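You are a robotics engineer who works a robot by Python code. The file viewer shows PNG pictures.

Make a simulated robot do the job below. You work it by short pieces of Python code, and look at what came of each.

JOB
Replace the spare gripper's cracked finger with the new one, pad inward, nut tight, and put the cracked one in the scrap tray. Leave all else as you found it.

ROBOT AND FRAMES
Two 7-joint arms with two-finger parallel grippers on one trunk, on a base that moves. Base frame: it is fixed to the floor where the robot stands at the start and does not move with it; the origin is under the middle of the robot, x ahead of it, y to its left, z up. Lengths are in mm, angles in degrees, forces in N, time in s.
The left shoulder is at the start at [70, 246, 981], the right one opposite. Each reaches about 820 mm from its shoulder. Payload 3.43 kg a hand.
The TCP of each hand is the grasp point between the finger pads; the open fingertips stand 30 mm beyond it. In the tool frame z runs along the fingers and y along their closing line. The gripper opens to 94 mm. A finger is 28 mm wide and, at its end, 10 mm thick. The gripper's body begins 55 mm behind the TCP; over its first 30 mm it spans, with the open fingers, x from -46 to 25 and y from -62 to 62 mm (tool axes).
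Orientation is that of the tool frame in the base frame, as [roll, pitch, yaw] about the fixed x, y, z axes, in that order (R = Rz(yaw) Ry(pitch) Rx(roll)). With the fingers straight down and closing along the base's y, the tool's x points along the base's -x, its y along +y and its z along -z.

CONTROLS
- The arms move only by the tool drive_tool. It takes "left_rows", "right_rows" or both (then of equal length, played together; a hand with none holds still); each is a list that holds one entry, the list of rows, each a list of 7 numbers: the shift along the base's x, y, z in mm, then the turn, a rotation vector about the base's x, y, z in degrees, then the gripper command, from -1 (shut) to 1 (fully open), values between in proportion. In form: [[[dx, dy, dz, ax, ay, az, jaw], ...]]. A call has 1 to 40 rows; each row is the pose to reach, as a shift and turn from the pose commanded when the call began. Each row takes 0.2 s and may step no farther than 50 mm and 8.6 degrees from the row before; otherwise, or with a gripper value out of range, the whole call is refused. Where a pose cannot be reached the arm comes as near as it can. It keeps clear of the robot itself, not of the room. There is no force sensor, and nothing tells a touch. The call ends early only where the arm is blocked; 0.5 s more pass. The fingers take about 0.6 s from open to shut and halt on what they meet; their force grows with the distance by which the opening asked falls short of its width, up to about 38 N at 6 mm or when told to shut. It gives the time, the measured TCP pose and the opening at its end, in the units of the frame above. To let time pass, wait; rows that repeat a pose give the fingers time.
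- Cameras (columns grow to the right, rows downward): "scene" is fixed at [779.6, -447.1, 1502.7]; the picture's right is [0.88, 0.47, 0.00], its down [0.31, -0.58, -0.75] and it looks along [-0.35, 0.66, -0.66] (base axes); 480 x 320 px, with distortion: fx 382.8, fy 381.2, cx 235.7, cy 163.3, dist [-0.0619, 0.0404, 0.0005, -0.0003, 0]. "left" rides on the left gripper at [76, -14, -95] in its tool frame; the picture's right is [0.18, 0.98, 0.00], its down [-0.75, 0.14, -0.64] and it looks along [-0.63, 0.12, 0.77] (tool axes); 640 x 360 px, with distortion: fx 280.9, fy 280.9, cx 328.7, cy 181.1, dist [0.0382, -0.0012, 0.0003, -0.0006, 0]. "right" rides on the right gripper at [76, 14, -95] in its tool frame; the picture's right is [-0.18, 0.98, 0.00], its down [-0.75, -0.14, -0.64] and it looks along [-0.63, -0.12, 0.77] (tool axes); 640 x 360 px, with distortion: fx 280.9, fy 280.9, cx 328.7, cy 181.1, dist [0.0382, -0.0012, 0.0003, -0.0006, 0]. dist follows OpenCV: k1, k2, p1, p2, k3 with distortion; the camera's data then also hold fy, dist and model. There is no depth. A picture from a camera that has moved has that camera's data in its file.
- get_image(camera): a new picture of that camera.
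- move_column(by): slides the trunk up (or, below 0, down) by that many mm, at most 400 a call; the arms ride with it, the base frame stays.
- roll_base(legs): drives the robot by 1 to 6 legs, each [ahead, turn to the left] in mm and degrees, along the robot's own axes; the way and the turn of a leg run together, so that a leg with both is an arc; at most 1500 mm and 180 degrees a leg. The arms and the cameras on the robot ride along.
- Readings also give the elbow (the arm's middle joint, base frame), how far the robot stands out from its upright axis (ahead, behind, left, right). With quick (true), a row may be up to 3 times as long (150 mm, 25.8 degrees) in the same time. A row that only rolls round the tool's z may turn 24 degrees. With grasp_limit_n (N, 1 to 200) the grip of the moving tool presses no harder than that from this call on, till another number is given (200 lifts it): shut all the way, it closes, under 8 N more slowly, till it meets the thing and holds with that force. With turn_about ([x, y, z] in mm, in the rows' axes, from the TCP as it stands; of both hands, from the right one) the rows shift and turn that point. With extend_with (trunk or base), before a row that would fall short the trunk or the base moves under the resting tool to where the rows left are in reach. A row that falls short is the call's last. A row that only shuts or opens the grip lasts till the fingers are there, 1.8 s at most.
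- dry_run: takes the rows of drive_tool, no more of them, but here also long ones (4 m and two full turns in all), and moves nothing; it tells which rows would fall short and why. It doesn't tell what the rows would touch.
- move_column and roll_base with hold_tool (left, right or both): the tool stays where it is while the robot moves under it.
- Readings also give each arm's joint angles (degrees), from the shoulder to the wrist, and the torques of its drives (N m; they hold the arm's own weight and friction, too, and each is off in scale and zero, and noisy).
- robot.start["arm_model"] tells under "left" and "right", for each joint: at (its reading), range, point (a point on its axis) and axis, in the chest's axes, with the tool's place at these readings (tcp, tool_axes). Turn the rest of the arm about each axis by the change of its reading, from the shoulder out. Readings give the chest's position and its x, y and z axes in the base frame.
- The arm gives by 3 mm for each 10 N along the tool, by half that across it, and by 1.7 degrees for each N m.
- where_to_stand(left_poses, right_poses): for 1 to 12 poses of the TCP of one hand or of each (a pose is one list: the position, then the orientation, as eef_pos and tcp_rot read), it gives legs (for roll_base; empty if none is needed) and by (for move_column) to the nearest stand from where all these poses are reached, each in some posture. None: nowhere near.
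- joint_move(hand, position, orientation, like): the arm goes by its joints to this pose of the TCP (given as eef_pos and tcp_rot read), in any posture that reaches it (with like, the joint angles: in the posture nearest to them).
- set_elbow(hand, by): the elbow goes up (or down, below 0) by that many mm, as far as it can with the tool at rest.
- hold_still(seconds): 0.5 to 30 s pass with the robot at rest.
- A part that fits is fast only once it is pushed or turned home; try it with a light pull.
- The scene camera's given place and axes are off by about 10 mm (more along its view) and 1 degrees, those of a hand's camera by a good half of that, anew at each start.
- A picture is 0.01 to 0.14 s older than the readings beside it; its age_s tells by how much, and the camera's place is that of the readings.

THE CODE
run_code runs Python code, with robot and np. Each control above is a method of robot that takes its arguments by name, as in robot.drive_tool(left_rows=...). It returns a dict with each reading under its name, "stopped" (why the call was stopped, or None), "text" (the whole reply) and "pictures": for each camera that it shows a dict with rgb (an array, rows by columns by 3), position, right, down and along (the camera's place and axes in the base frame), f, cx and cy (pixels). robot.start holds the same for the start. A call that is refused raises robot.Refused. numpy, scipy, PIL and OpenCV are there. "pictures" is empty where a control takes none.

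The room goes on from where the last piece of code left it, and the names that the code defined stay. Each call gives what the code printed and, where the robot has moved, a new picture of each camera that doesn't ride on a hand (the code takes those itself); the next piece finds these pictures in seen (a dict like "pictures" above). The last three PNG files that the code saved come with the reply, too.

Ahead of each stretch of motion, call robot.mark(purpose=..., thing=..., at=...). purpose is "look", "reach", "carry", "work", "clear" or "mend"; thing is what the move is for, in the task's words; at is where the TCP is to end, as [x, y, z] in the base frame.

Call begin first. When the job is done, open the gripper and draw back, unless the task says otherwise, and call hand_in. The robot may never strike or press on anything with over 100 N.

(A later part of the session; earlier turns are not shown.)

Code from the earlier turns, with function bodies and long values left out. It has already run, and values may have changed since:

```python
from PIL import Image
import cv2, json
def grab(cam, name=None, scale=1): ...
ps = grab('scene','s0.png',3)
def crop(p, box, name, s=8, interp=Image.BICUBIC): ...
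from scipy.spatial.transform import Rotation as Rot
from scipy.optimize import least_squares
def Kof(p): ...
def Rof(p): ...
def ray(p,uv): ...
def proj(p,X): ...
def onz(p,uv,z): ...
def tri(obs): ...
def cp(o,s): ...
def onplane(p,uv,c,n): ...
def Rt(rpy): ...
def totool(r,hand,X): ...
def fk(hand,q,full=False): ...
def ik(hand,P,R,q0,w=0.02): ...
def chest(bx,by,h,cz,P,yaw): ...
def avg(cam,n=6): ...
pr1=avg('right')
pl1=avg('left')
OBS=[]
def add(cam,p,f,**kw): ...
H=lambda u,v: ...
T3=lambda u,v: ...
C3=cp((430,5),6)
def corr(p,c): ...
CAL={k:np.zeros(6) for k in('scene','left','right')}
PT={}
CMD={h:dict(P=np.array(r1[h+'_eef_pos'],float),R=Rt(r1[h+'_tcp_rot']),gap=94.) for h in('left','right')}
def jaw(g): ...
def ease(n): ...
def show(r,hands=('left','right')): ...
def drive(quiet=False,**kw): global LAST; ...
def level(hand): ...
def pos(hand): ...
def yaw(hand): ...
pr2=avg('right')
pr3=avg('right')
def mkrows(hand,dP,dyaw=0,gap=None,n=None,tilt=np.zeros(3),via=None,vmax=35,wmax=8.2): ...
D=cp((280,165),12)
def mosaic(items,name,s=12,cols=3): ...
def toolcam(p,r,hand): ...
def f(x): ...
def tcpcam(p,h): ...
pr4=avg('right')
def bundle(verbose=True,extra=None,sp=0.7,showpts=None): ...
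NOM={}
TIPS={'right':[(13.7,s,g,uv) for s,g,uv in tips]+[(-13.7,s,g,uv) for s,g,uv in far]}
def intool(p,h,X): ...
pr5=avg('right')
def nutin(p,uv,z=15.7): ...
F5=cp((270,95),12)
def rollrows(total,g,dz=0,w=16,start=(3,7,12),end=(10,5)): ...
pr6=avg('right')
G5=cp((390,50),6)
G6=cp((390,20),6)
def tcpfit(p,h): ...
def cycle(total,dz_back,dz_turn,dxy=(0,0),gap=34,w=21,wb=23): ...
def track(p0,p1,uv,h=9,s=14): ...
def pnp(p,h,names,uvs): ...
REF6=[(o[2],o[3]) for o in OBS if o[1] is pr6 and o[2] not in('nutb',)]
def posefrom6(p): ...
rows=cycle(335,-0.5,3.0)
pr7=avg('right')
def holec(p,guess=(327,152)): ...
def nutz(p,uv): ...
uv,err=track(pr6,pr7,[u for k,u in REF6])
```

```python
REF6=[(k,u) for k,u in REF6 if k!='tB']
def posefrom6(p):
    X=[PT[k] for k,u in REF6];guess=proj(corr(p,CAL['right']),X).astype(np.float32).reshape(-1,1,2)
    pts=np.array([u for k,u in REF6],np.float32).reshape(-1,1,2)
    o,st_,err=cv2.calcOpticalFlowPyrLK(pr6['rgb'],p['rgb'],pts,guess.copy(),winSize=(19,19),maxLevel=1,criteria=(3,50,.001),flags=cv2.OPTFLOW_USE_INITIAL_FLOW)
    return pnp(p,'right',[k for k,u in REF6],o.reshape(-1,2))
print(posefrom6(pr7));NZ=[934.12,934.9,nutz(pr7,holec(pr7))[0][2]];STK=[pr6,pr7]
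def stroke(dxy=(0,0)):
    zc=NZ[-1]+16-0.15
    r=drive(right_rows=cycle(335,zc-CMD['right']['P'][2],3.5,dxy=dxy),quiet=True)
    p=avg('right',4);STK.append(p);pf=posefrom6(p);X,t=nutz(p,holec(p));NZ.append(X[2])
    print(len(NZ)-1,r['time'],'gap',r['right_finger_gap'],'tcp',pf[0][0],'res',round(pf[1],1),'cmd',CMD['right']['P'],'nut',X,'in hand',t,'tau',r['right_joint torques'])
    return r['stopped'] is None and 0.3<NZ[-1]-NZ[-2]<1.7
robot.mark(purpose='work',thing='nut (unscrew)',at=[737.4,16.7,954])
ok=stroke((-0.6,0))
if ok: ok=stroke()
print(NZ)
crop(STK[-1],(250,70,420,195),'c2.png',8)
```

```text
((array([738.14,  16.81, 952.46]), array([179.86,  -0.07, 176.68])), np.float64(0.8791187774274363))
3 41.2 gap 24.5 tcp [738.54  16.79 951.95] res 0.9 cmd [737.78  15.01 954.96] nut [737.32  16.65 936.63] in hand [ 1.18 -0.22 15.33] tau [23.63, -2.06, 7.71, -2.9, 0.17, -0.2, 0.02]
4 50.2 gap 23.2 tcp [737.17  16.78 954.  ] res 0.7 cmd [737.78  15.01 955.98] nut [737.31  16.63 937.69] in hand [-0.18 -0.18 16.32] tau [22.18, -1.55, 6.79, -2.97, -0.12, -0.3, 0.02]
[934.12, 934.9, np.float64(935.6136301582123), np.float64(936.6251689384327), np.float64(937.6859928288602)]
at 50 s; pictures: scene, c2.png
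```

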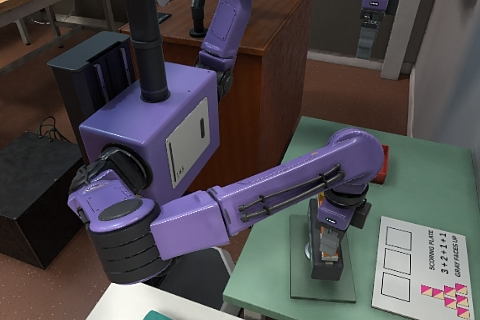

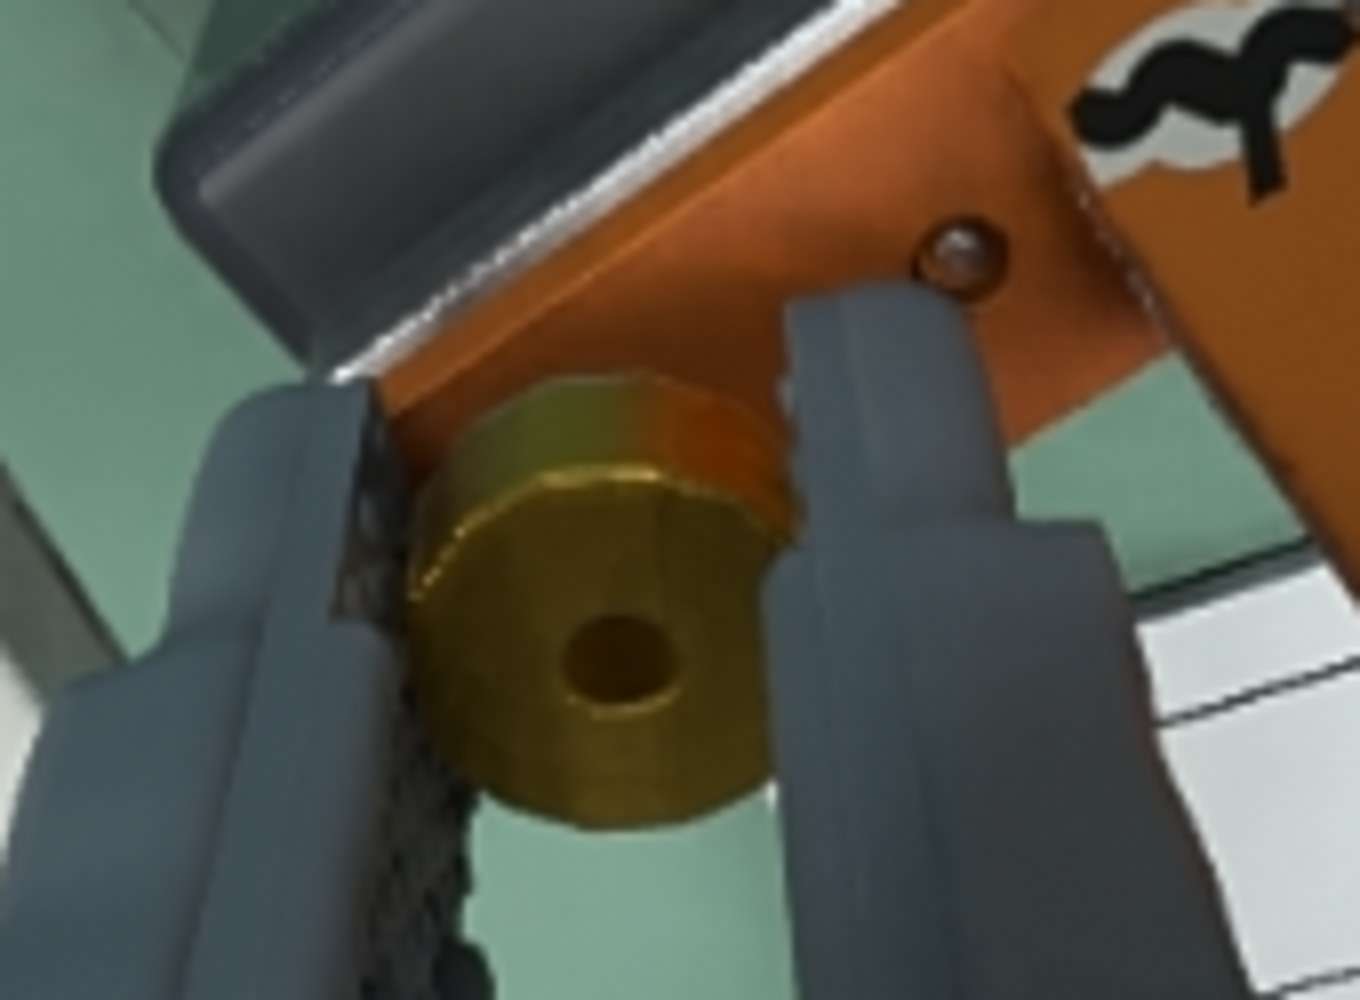

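```python
robot.mark(purpose='work',thing='nut (unscrew)',at=[737.4,16.7,957])
for i in range(3):
    if not stroke(): break
print(np.array(NZ))
crop(STK[-1],(250,60,420,195),'c2.png',8)
```

```text
5 59.4 gap 24.7 tcp [737.44  17.27 956.58] res 1.2 cmd [737.78  15.01 957.04] nut [737.46  17.24 941.63] in hand [-0.08 -0.11 14.95] tau [21.14, -2.11, 6.35, -2.71, 0.06, -0.11, 0.08]
[934.12 934.9  935.61 936.63 937.69 941.63]
at 59 s; pictures: scene, c2.png
```

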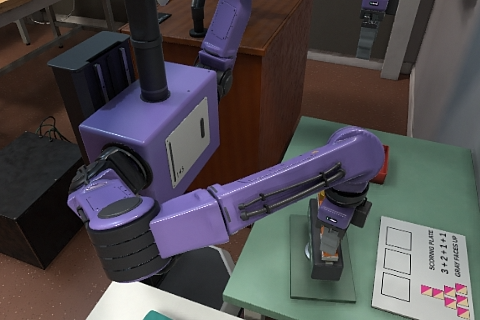

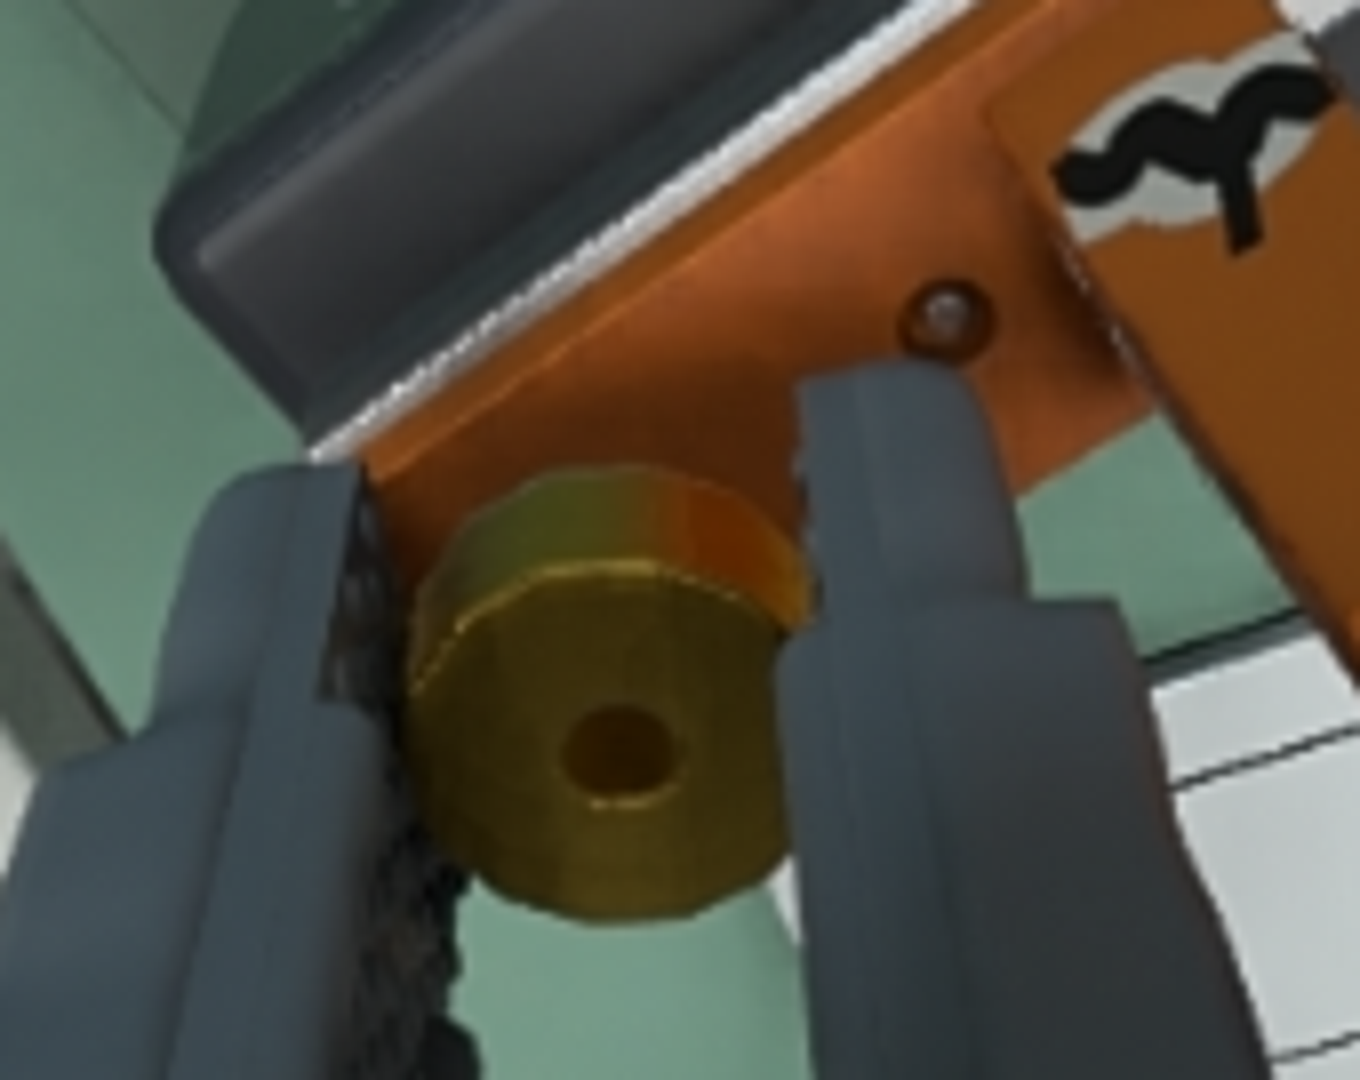

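```python
robot.mark(purpose='carry',thing='nut (off the stud)',at=[737.4,16.7,973])
r8=drive(right_rows=mkrows('right',[0,0,16],n=5,gap=0))
pr8=avg('right',4);pf=posefrom6(pr8);print(pf,holec(pr8),holec(STK[-1]))
Image.fromarray(pr8['rgb']).resize((1280,720),Image.LANCZOS).save('r4.png')
```

```text
t 60.9 stopped None
right [738.0, 15.1, 972.5] [179.7, 0.0, 176.7] gap 24.7 cmd [737.78  15.01 973.04] 
  q [127.1, 36.8, 70.9, 90.5, 80.8, 115.3, -160.2] tau [20.93, -2.04, 6.2, -2.84, 0.08, -0.05, 0.05]
((array([736.92,  16.61, 971.51]), array([179.79,  -0.24, 176.77])), np.float64(3.3738741622760244)) [326.69 153.25] [327.   153.19]
at 61 s; pictures: scene, r4.png
```

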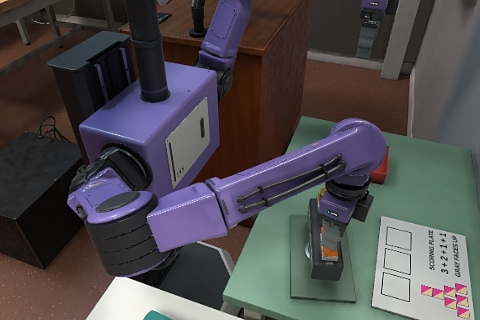

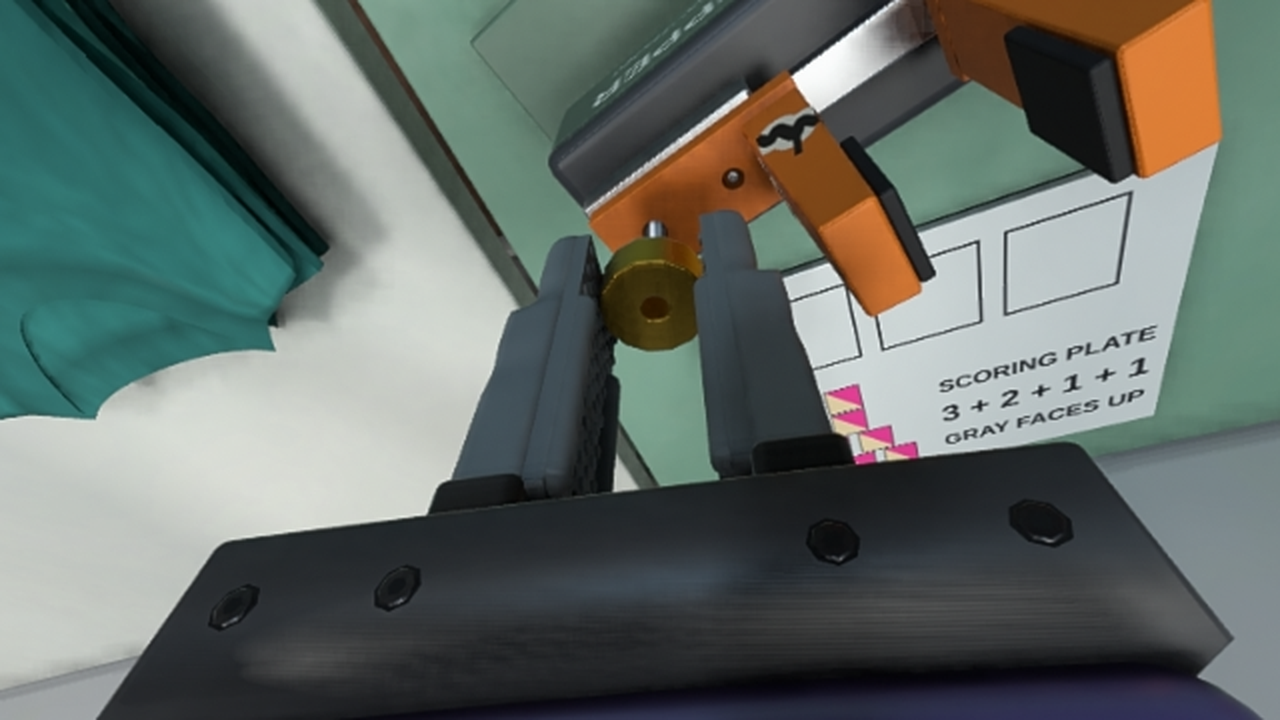

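```python
RCMD_ABOVE=CMD['right']['P'].copy()
park=np.array([670,-140,1020.]);lt=np.array([700,130,1075.])
n_=13
rr=mkrows('right',park-CMD['right']['P'],n=n_,via=[[0,-15,35]])
ll=mkrows('left',lt-pos('left'),dyaw=13,gap=60,n=n_,tilt=level('left'))
print(robot.dry_run(left_rows=[ll],right_rows=[rr])['text'])
robot.mark(purpose='reach',thing='cracked finger',at=lt.tolist())
r9=drive(left_rows=ll,right_rows=rr);print(r9['left_elbow'],r9['right_elbow'])
pl9=avg('left');pr9=avg('right')
Image.fromarray(pl9['rgb']).resize((1280,720),Image.LANCZOS).save('l4.png')
Image.fromarray(pr9['rgb']).resize((1280,720),Image.LANCZOS).save('r4.png')
```

```text
right hand would fall short: row 11, 12, 13 (row 11: joint 7 at its end (1 is at the shoulder); short by 23.0 mm and 1.0 degrees; another posture of the arm reaches the last pose; with extend_with the robot looks for a place from which the rows are in reach)
t 63.6 stopped None
left [697.0, 152.3, 1079.9] [-180.0, -0.1, -163.0] gap 63.1 cmd [ 700.   129.8 1075. ] 
  q [155.2, -10.3, 36.1, 61.5, 30.5, -113.1, 85.6] tau [18.71, 7.01, 1.63, -9.37, -0.06, -0.09, -0.16]
right [688.7, -100.0, 1015.3] [179.5, 0.3, 176.2] gap 24.7 cmd [ 670. -140. 1020.] 
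  q [153.5, 51.4, 49.0, 101.8, 87.0, 118.4, -172.5] tau [15.74, -6.83, 5.85, -3.12, 0.04, -0.06, 0.17]
[408.9, 324.8, 1228.0] [431.5, -312.2, 1152.4]
at 64 s; pictures: scene, l4.png, r4.png
```

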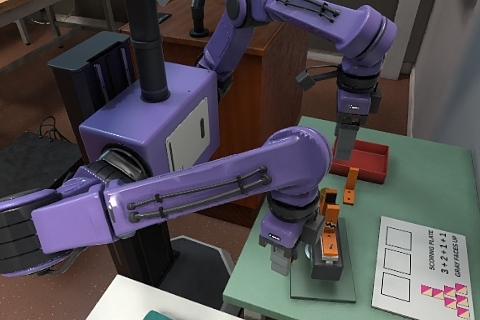

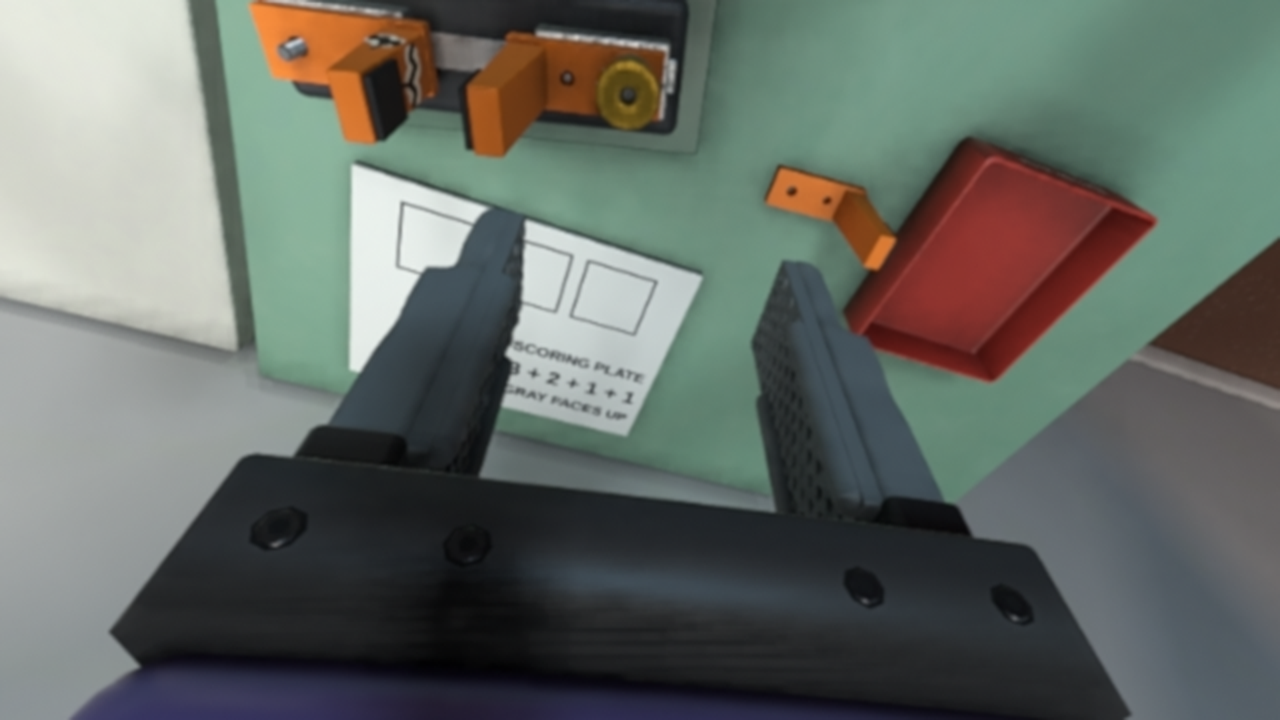

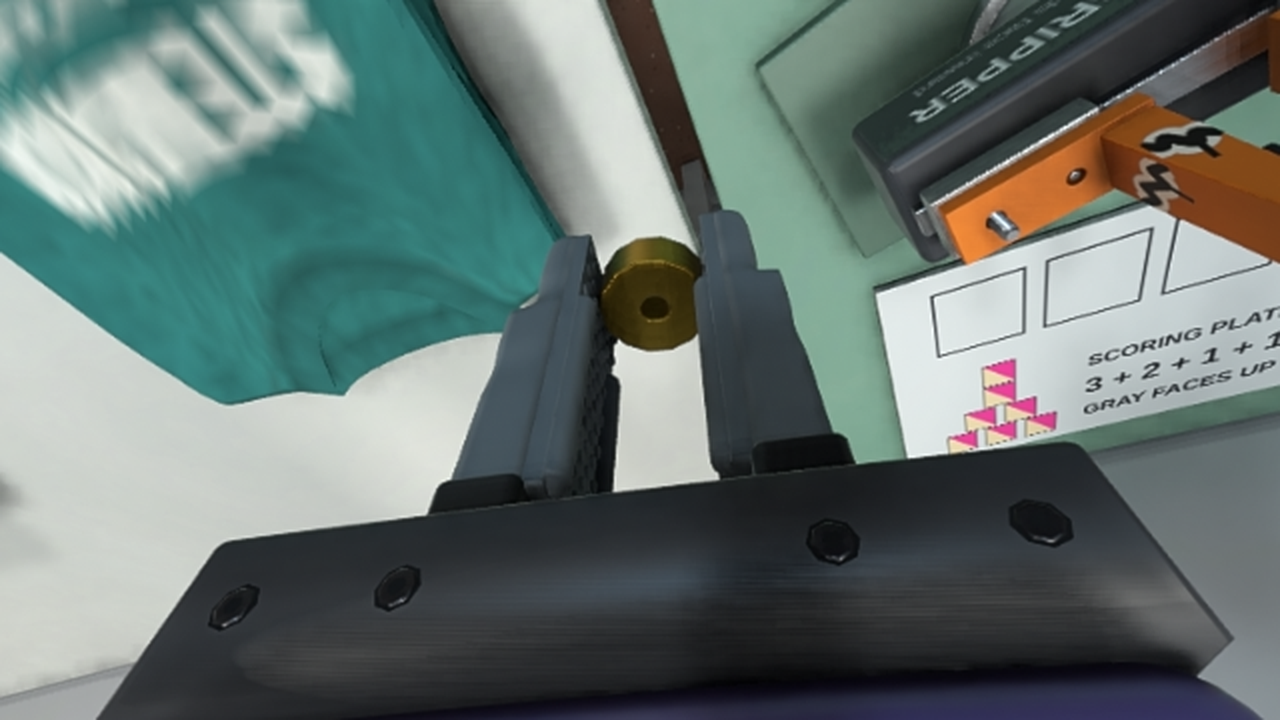

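```python
print(r9['text'][:600])
for h,p in(('left',pl9),('right',pr9)):
    CMD[h]['P']=(pos(h)+tcpcam(p,h)[0])/2;CMD[h]['R']=Rt(r9[h+'_tcp_rot'])
CMD['left']['gap']=63.1
crop(pl9,(115,0,365,100),'c1.png',6)
crop(pl9,(370,60,590,200),'c2.png',7)
mosaic([(pl1,(195,90,245,170)),(pl9,(228,90,278,170)),(pl9,(228,90,278,170)),(pl1,(395,120,445,200)),(pl9,(368,120,418,200))],'c3.png',8)
```

```text
time: 63.6
left_eef_pos: [697.0, 152.3, 1079.9]
left_tcp_rot: [-180.0, -0.1, -163.0]
left_finger_gap: 63.1
left_joint angles: [155.2, -10.3, 36.1, 61.5, 30.5, -113.1, 85.6]
left_joint torques: [18.71, 7.01, 1.63, -9.37, -0.06, -0.09, -0.16]
left_elbow: [408.9, 324.8, 1228.0]
right_eef_pos: [688.7, -100.0, 1015.3]
right_tcp_rot: [179.5, 0.3, 176.2]
right_finger_gap: 24.7
right_joint angles: [153.5, 51.4, 49.0, 101.8, 87.0, 118.4, -172.5]
right_joint torques: [15.74, -6.83, 5.85, -3.12, 0.04, -0.06, 0.17]
right_elbow: [431.5, -312.2, 1152.4]
right hand out of reach, approached as far as the arm
at 64 s; pictures: c1.png, c2.png, c3.png
```

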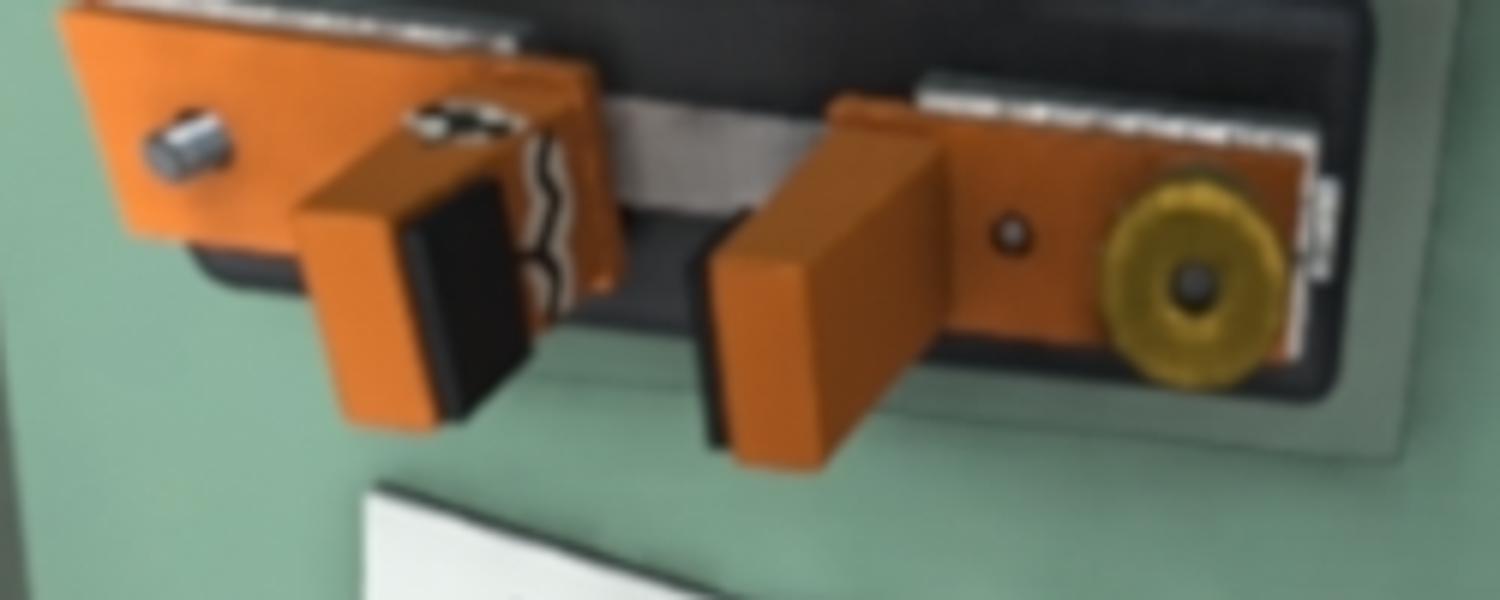

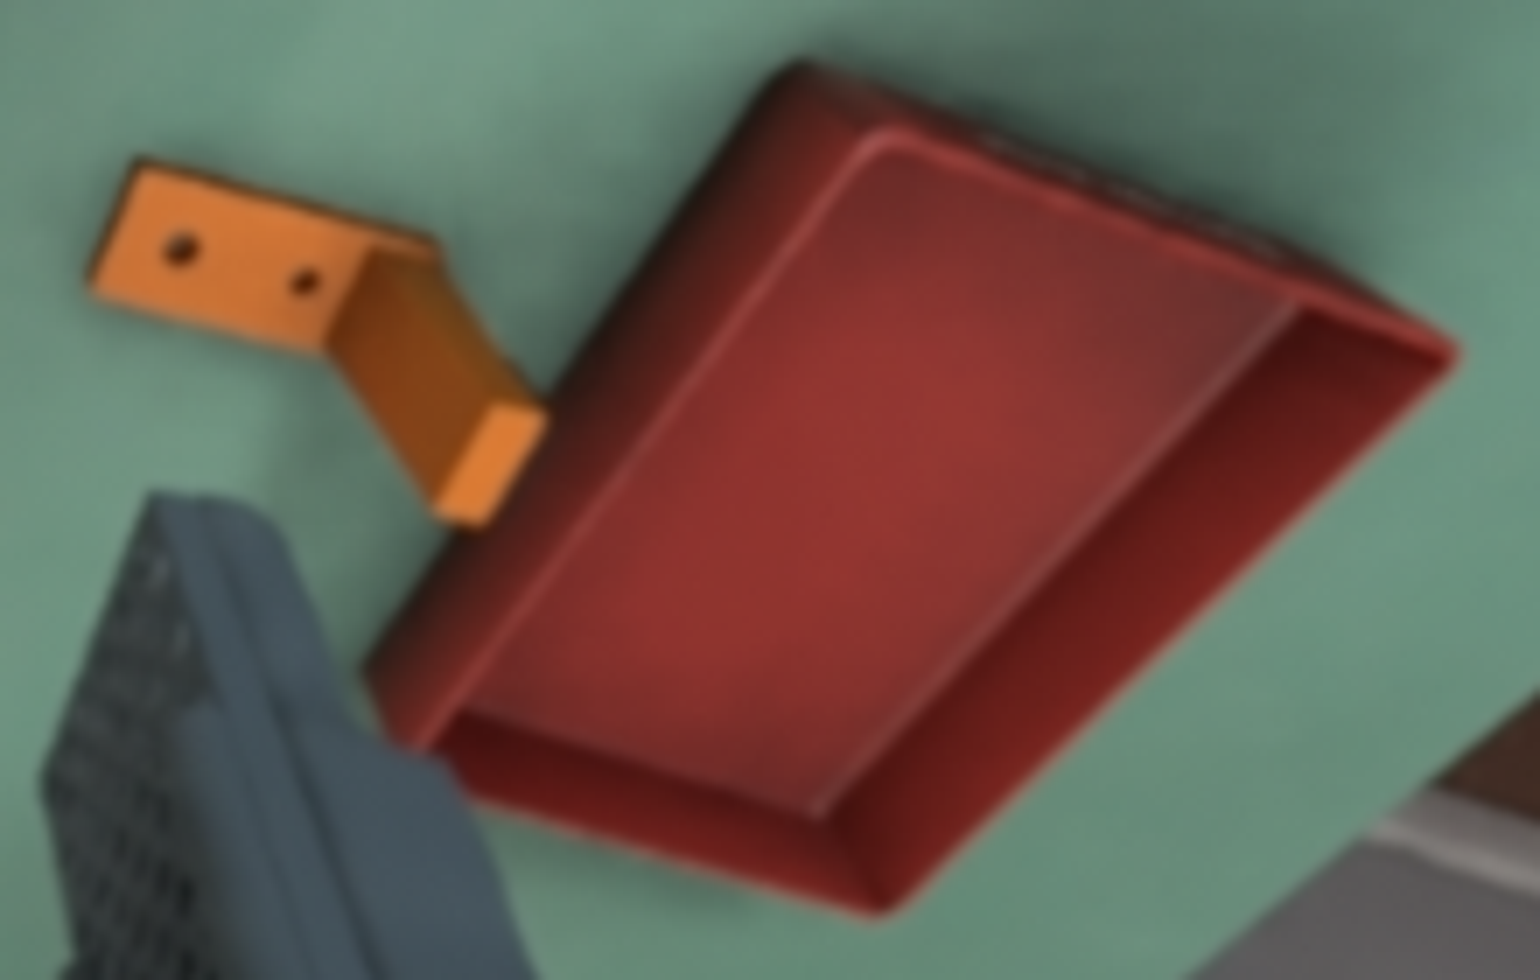

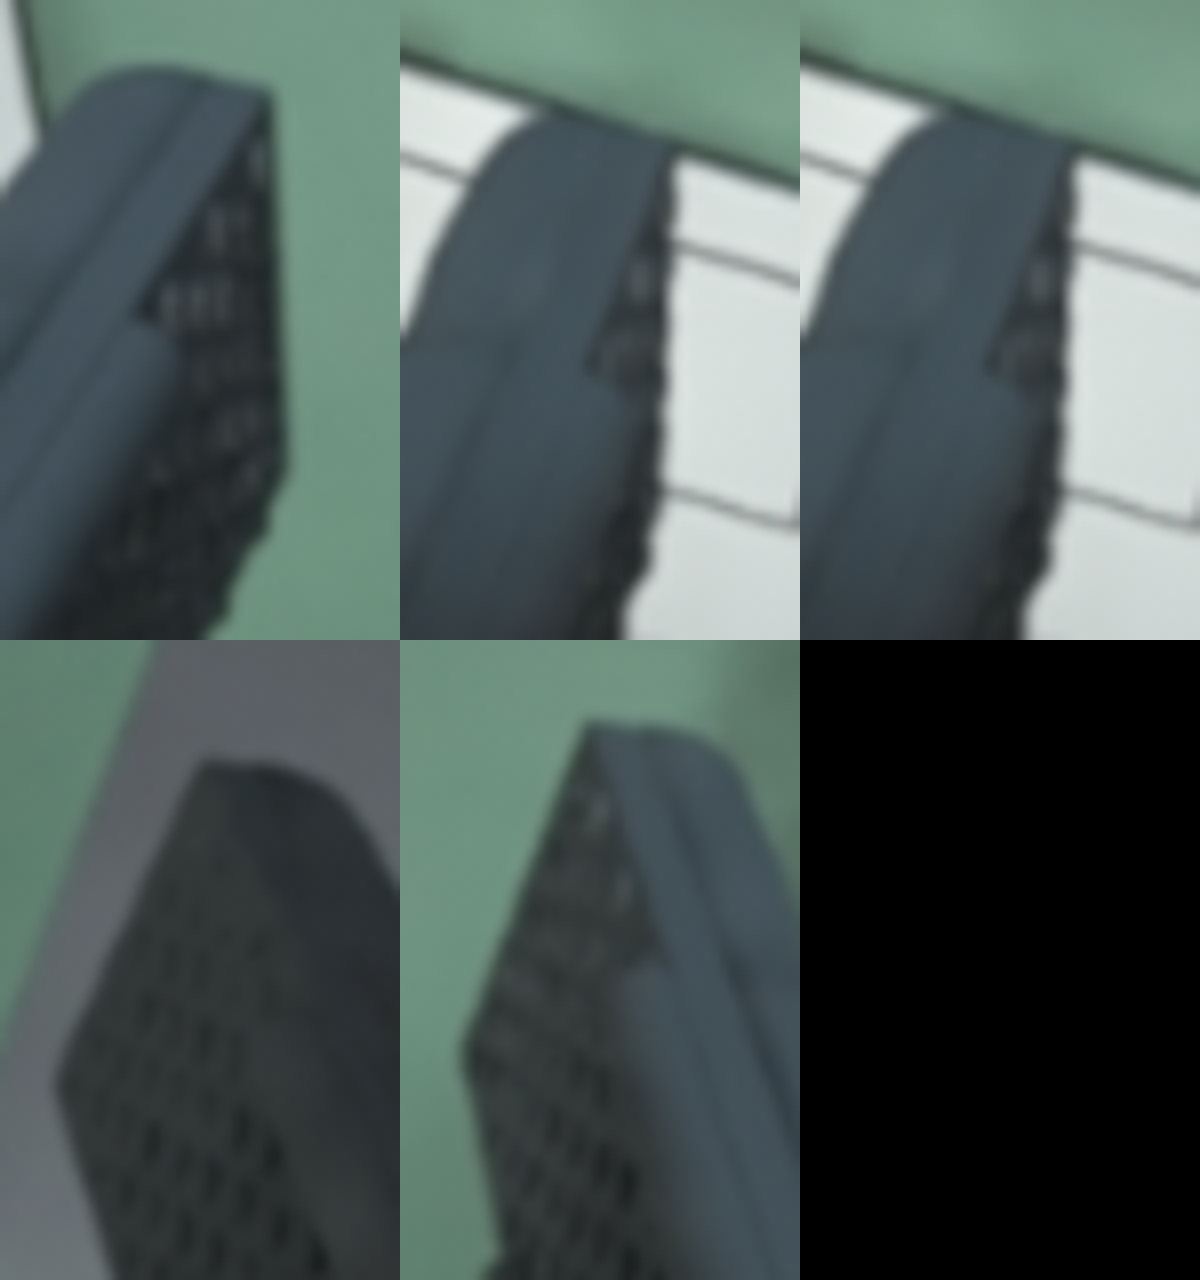

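```python
print(r9['text'][560:1200])
A9=cp((115,0),6);B9=cp((370,60),7)
add('left',pl9,A9,tB=(294,210),tC=(390,217),tD=(441,431),tA=(344,422),t2A=(712,255),t2B=(806,262),t2D=(734,462),nut2=(1194,288),pin2=(1011,234),pFR=(1398,462),stud=(168,160),f1=(597,63))
add('left',pl9,B9,hout=(181,249),hin=(305,282),ntop=(490,464),trB=(882,920),trC=(1463,350),trD=(880,128))
add('left',pl9,H,scNL=(703,275))
add('right',pr1,C3,trD=(645,262))
add('scene',ps,T3,trC=(1008,410),trD=(987,483))
TIPS['left']=[(13.7,-1,93.9,cp((195,90),8)(273,92)),(-13.7,-1,93.9,cp((195,90),8)(291,470)),(13.7,1,93.9,cp((395,120),8)(203,757-640)),(-13.7,1,93.9,cp((395,120),8)(54,1085-640)),
  (13.7,1,63.1,cp((368,120),8)(588-400,720-640)),(-13.7,1,63.1,cp((368,120),8)(460-400,1050-640)),(13.7,-1,63.1,cp((228,90),8)(677-400,148))]
bundle(showpts=['nut','nut2','pin','stud','tA','tB','tC','tD','ntop','hin','hout','trA','trB','trC','trD'])
print(corr(NOM['left'],CAL['left'])['position'],tcpfit(pl9,'left'),pos('left'))
tl=corr(NOM['left'],CAL['left']);print([(proj(tl,[x_,s*(g/2+.8),29.5])[0]-uv).round(1).tolist() for x_,s,g,uv in TIPS['left']])
U=PT['nut2']-PT['nut'];U[2]=0;U/=np.linalg.norm(U);N=np.array([U[1],-U[0],0]);YAW_G=np.degrees(np.arctan2(U[1],U[0]))+90;print(YAW_G)
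GP=PT['nut']+U*47.0;GP[2]=990.5;print(GP)
pre=GP+[0,0,40]
rows=mkrows('left',pre-tcpfit(pl9,'left')[0],dyaw=YAW_G-360-yaw('left'),gap=26,via=[np.r_[(pre-pos('left'))[:2]*.8,-10]],vmax=25)
print(len(rows),robot.dry_run(left_rows=[rows+[[*(np.array(rows[-1][:3])+[0,0,-40]),*rows[-1][3:]]]])['text'])
```

```text
of reach, approached as far as the arm can: row 11 (row 11: joint 7 at its end (1 is at the shoulder); short by 22.0 mm and 0.0 degrees)
left joints allow a turn about the tool's z of: [320.0, -60.0]
right joints allow a turn about the tool's z of: [340.0, 0.0]
trunk travel left (down, up): [-561.0, 279.0]
robot x, y, heading: [218.9, 125.6, 4.9]
stands out: [535.0, 272.0, 309.0, 538.0]
chest position: [216.9, 129.9, 981.0]
chest axes: [[0.9962, 0.0877, -0.0004], [-0.0877, 0.9962, 0.0001], [0.0004, 0.0, 1.0]]
scene [ 780. -447. 1503.]  {'trB': 0.6, 'trC': 0.6}
left [ 394.  250. 1257.] [-0.44  0.42  0.48] {'pFR': 0.8, 'pNL': 1.5}
right [ 270.  -83. 1264.] [ 0.92  0.43 -0.14] {'trA': 0.8}
right [ 493.   71. 1262.] [ 1.14 -0.12  1.14] {'tD': 0.7}
left [ 585.  413. 1258.] [-0.14  0.29  0.11] {}
right [ 766.   90. 1159.] [-0.44 -0.18  0.84] {}
right [ 750.  -61. 1124.] [ 0.05  0.18 -1.36] {'tD': 1.0}
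right [ 661.    4. 1046.] [-1.21 -1.16 -0.94] {}
right [ 660.    1. 1045.] [0.45 0.1  0.04] {'t2A': 0.7, 't2D': 1.1}
right [ 662.   35. 1046.] [-0.4  -0.41  0.42] {}
left [ 628.  118. 1176.] [-0.04  0.28 -0.8 ] {'tA': 1.3, 't2A': 0.6, 't2B': 0.7}
scene [10.32  6.15 -9.42  0.65 -0.36  0.54] +- [2.3  2.53 1.7  0.17 0.15 0.15]
left [ 2.05 -0.9  -2.71 -0.27  0.18 -0.11] +- [0.37 0.42 0.57 0.11 0.11 0.09]
right [0.37 1.94 2.98 0.13 0.14 0.22] +- [0.26 0.38 0.53 0.09 0.08 0.09]
nut [737.33  16.46 934.46] +- [0.39 0.36 0.73]
nut2 [687.19 138.11 935.91] +- [0.73 0.45 1.9 ]
pin [727.44  40.42 918.94] +- [0.4  0.38 0.85]
stud [737.27  16.52 930.77] +- [0.4  0.39 0.83]
tA [731.98  57.79 982.87] +- [0.37 0.34 0.61]
tB [712.21  49.77 982.7 ] +- [0.35 0.33 0.61]
tC [708.55  58.18 982.94] +- [0.35 0.33 0.6 ]
tD [728.28  66.27 983.  ] +- [0.37 0.34 0.61]
ntop [712.68 317.63 870.95] +- [0.66 0.63 1.01]
hin [716.9  298.74 807.84] +- [0.69 0.76 1.22]
hout [722.68 273.32 807.83] +- [0.64 0.64 1.13]
trA [788.   374.04 840.01] +- [0.92 0.81 1.25]
trB [770.87 499.79 838.35] +- [1.05 1.18 1.44]
trC [624.18 481.74 834.4 ] +- [0.95 5.78 5.32]
trD [642.19 348.92 844.  ] +- [0.76 1.34 1.96]
[ 78.77 -12.43 -96.5 ] (array([ 696.67,  153.41, 1080.54]), array([ 179.96,   -0.13, -163.07])) [ 697.   152.3 1079.9]
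[[-0.1, 0.1], [-0.2, 0.8], [-0.2, 0.4], [-0.5, 0.1], [-0.1, 0.1], [0.0, 0.5], [-0.2, -1.0]]
202.40045900431502
[719.42  59.91 990.5 ]
8 every row is in reach
at 64 s; pictures: scene
```

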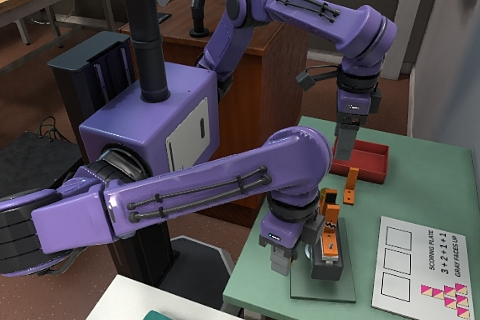

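```python
robot.mark(purpose='reach',thing='cracked finger',at=pre.tolist())
r10=drive(left_rows=rows);show(r10,['right'])
pl10=avg('left');print(tcpcam(pl10,'left')[0])
Image.fromarray(pl10['rgb']).resize((1280,720),Image.LANCZOS).save('l4.png')
crop(pl10,(220,10,480,180),'c1.png',6)
```

```text
t 67.0 stopped None
left [720.2, 58.9, 1029.9] [179.8, -0.1, -157.7] gap 25.8 cmd [ 719.61   59.22 1030.58] 
  q [127.2, -16.6, 72.4, 39.2, -1.3, -126.5, 116.6] tau [21.23, 5.48, 6.04, -6.83, 0.06, -0.27, -0.16]
t 67.0 stopped None
right [688.4, -99.9, 1015.5] [179.6, 0.3, 176.2] gap 24.7 cmd [ 689.09  -99.32 1016.03] 
  q [153.6, 51.4, 49.0, 101.7, 86.9, 118.5, -172.6] tau [14.98, -6.63, 5.73, -3.33, 0.06, -0.12, 0.1]
[ 721.29   57.93 1032.04]
at 67 s; pictures: scene, l4.png, c1.png
```

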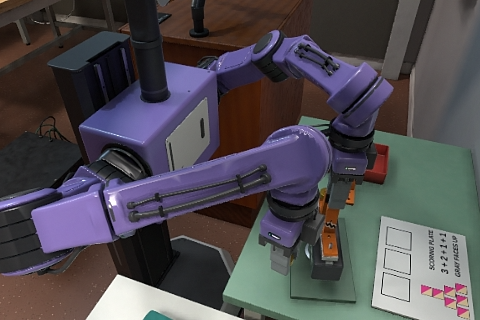

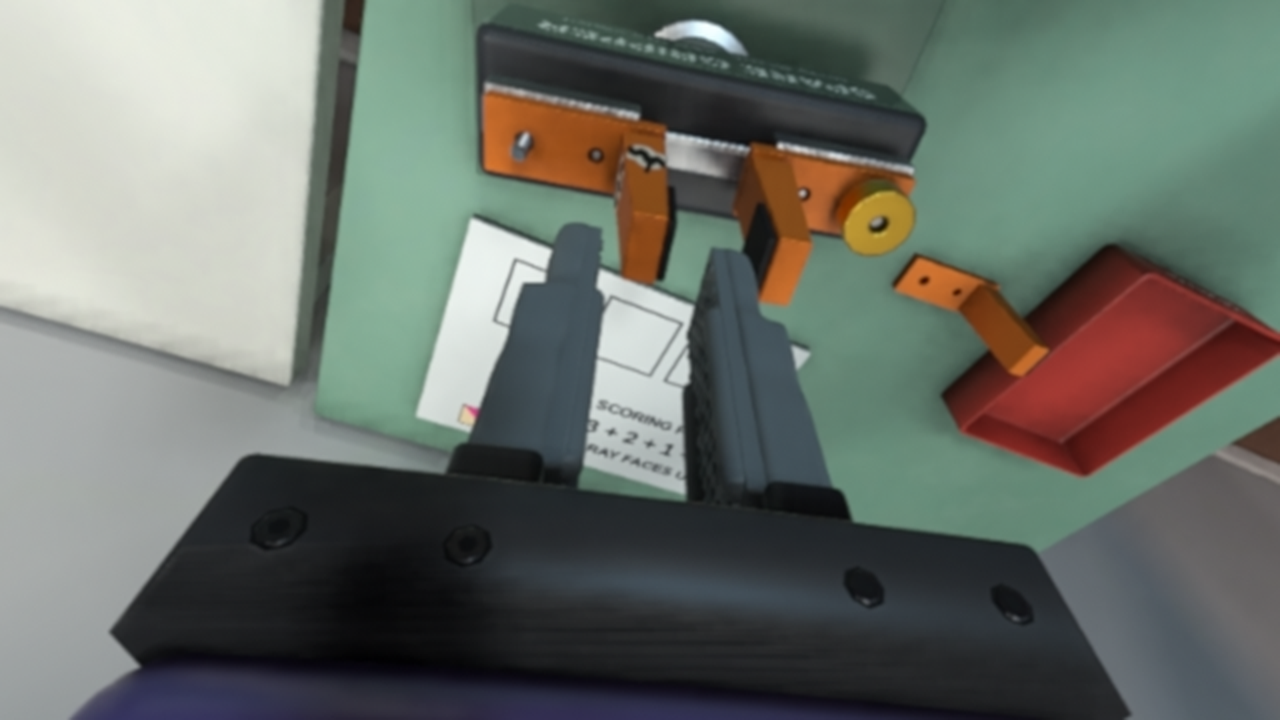

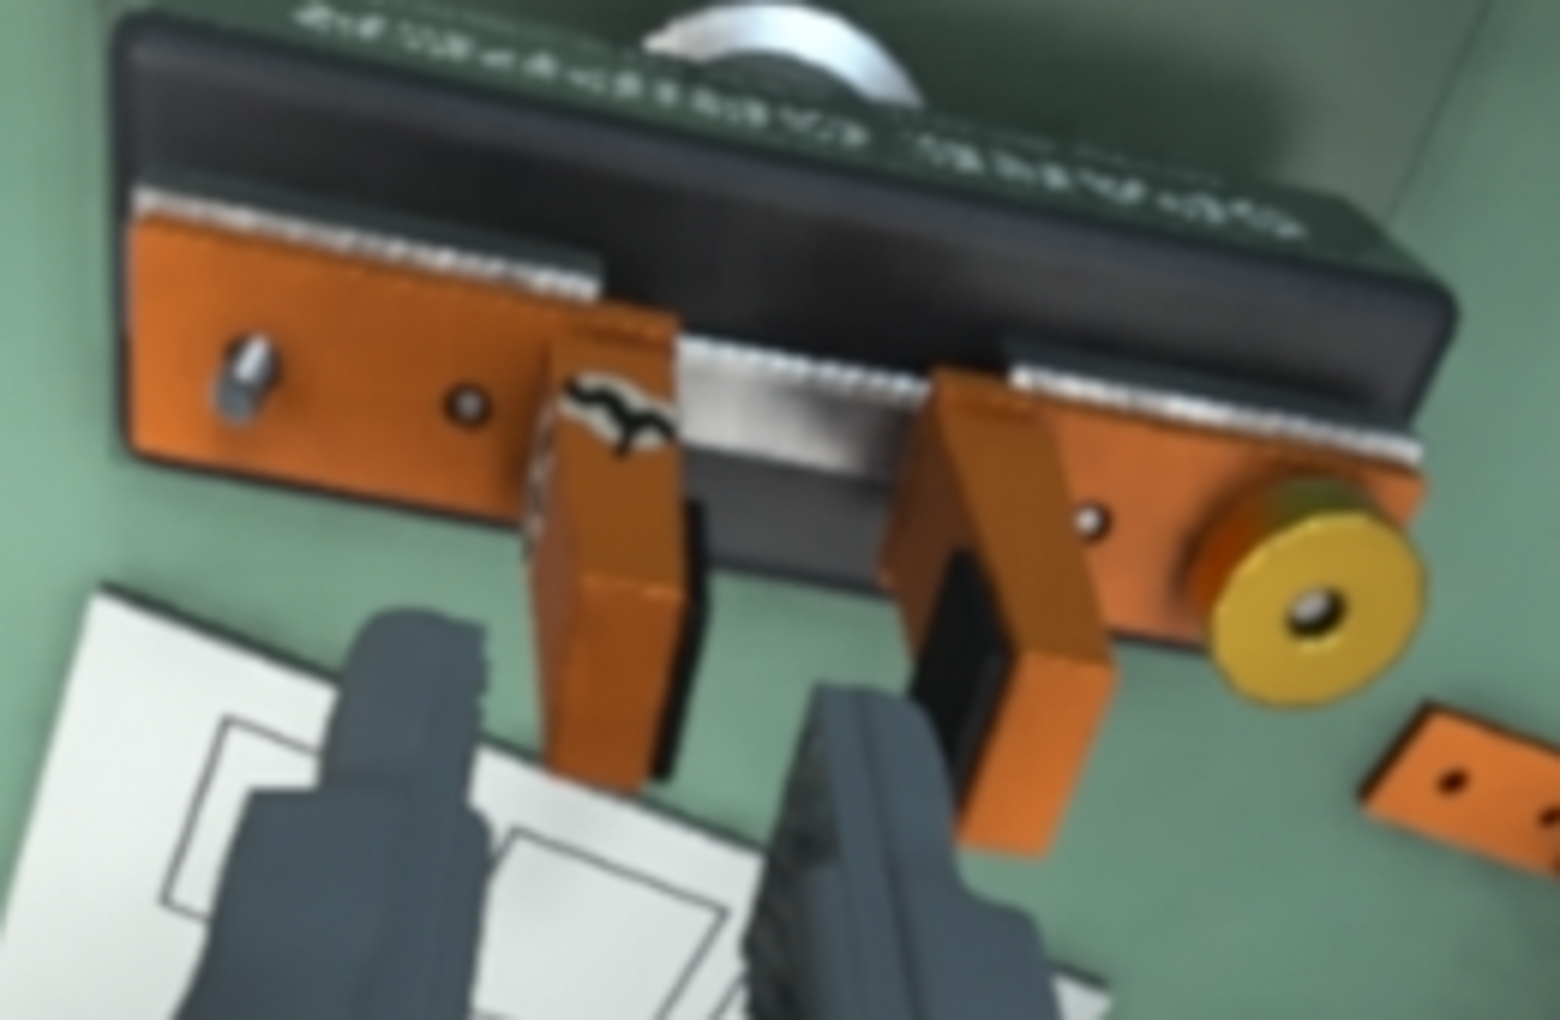

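```python
A10=cp((220,10),6)
add('left',pl10,A10,tB=(579,576),tC=(685,591),tD=(640,796),tA=(545,775),t2A=(1020,655),t2B=(1117,669),t2D=(955,846),nut2=(1314,614),pin2=(1089,521),pin=(467,405),stud=(238,397),f1=(680,314),hout=(1453,781),crk=(622,456))
add('left',pl10,H,hin=(957,292),trB=(1085,477))
OBS[:]=[o for o in OBS if not(o[1] is pl9 and o[2]=='tA')]
bundle(showpts=['nut','nut2','pin','pin2','stud','tA','tB','tC','tD','ntop','hin','hout','f1'])
P10=tcpfit(pl10,'left');print(P10)
for k in('tA','tB','tC','tD','t2A','stud','pin','f1'):print(k,intool(pl10,'left',PT[k]))
f10=pl10['fit'];print('pad',intool(pl10,'left',onz(f10,A10(709,598),981.8)),intool(pl10,'left',onz(f10,A10(672,781),981.8)))
print('foot',[intool(pl10,'left',onz(f10,A10(*uv),PT['pin'][2])) for uv in[(133,238),(133,450),(251,365)]])
```

```text
scene [ 780. -447. 1503.]  {'trB': 0.7, 'trC': 0.6, 'trD': 0.6}
left [ 394.  250. 1257.] [-0.35  0.65  0.42] {'pFR': 0.8, 'pNL': 1.4}
right [ 270.  -83. 1264.] [ 0.95  0.4  -0.18] {'trA': 0.8}
right [ 493.   71. 1262.] [ 1.08 -0.23  1.19] {'tD': 0.7}
left [ 585.  413. 1258.] [-0.16  0.21  0.02] {}
right [ 766.   90. 1159.] [-0.29 -0.33  0.87] {}
right [ 750.  -61. 1124.] [ 0.17  0.04 -1.37] {'tD': 1.0, 't2B': 0.6}
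right [ 661.    4. 1046.] [-1.01 -1.29 -0.8 ] {}
right [ 660.    1. 1045.] [ 0.65 -0.01  0.17] {'t2A': 0.6, 't2D': 1.2}
right [ 662.   35. 1046.] [-0.18 -0.56  0.58] {'tB': 0.8, 't2D': 0.6}
left [ 628.  118. 1176.] [-0.06  0.07  0.03] {'t2B': 0.7}
left [ 657.   16. 1127.] [-1.07  1.11 -1.1 ] {'tB': 0.6, 'tC': 0.6, 'tD': 0.9, 't2D': 0.9, 'crk': 0.7}
scene [10.39  6.33 -9.44  0.67 -0.36  0.52] +- [2.29 2.49 1.68 0.17 0.15 0.15]
left [ 2.54 -1.14 -2.6  -0.33  0.03 -0.16] +- [0.33 0.39 0.55 0.1  0.09 0.09]
right [0.33 1.91 2.84 0.07 0.14 0.25] +- [0.25 0.36 0.51 0.09 0.07 0.09]
nut [737.44  16.28 934.9 ] +- [0.38 0.35 0.71]
nut2 [687.63 138.01 935.51] +- [0.44 0.43 0.91]
pin [727.6   40.17 919.5 ] +- [0.38 0.36 0.8 ]
pin2 [697.09 113.75 920.38] +- [0.46 0.41 0.98]
stud [737.31  16.32 931.22] +- [0.38 0.36 0.77]
tA [732.2   57.65 983.08] +- [0.37 0.33 0.59]
tB [712.35  49.54 983.04] +- [0.34 0.32 0.59]
tC [708.68  57.99 983.27] +- [0.34 0.32 0.58]
tD [728.48  66.11 983.37] +- [0.36 0.33 0.59]
ntop [712.78 317.18 871.7 ] +- [0.64 0.6  0.96]
hin [717.05 298.23 808.77] +- [0.65 0.72 1.09]
hout [722.74 272.83 808.84] +- [0.6  0.61 1.01]
f1 [706.25  57.42 912.91] +- [0.4  0.35 0.86]
(array([ 720.27,   58.97, 1030.93]), array([ 179.78,   -0.09, -157.71]))
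tA [-10.61  -5.93  47.82]
tB [10.83 -5.9  47.89]
tC [11.02  3.31 47.7 ]
tD [-10.39   3.32  47.56]
t2A [10.85 36.06 47.89]
stud [  0.26 -46.3   99.54]
pin [  0.17 -20.6  111.36]
f1 [ 13.37   3.43 118.06]
pad [10.35  6.   49.17] [-9.65  6.45 49.14]
foot [array([ 11.6 , -60.28, 111.23]), array([-13.35, -60.67, 111.19]), array([ -0.1 , -46.67, 111.26])]
at 67 s; pictures: none, as the robot has not moved
```

```python
rows=mkrows('left',[0,0,-40.3],n=6)
rows+= [rows[-1][:], rows[-1][:6]+[-1]]
robot.mark(purpose='reach',thing='cracked finger',at=GP.tolist())
r11=drive(left_rows=rows)
pl11=avg('left');pr11=avg('right');print(tcpcam(pl11,'left')[0])
crop(pl11,(210,30,500,210),'c1.png',5)
crop(pr11,(440,20,640,150),'c2.png',7)
```

```text
t 69.0 stopped None
left [719.6, 58.2, 991.5] [-179.9, -0.1, -157.6] gap 13.7 cmd [719.61  59.22 990.28] 
  q [124.6, -12.4, 73.1, 49.4, -9.8, -117.0, 115.0] tau [22.0, 6.37, 6.82, -5.27, -0.15, -0.56, -0.18]
[720.59  57.93 992.53]
at 69 s; pictures: scene, c1.png, c2.png
```

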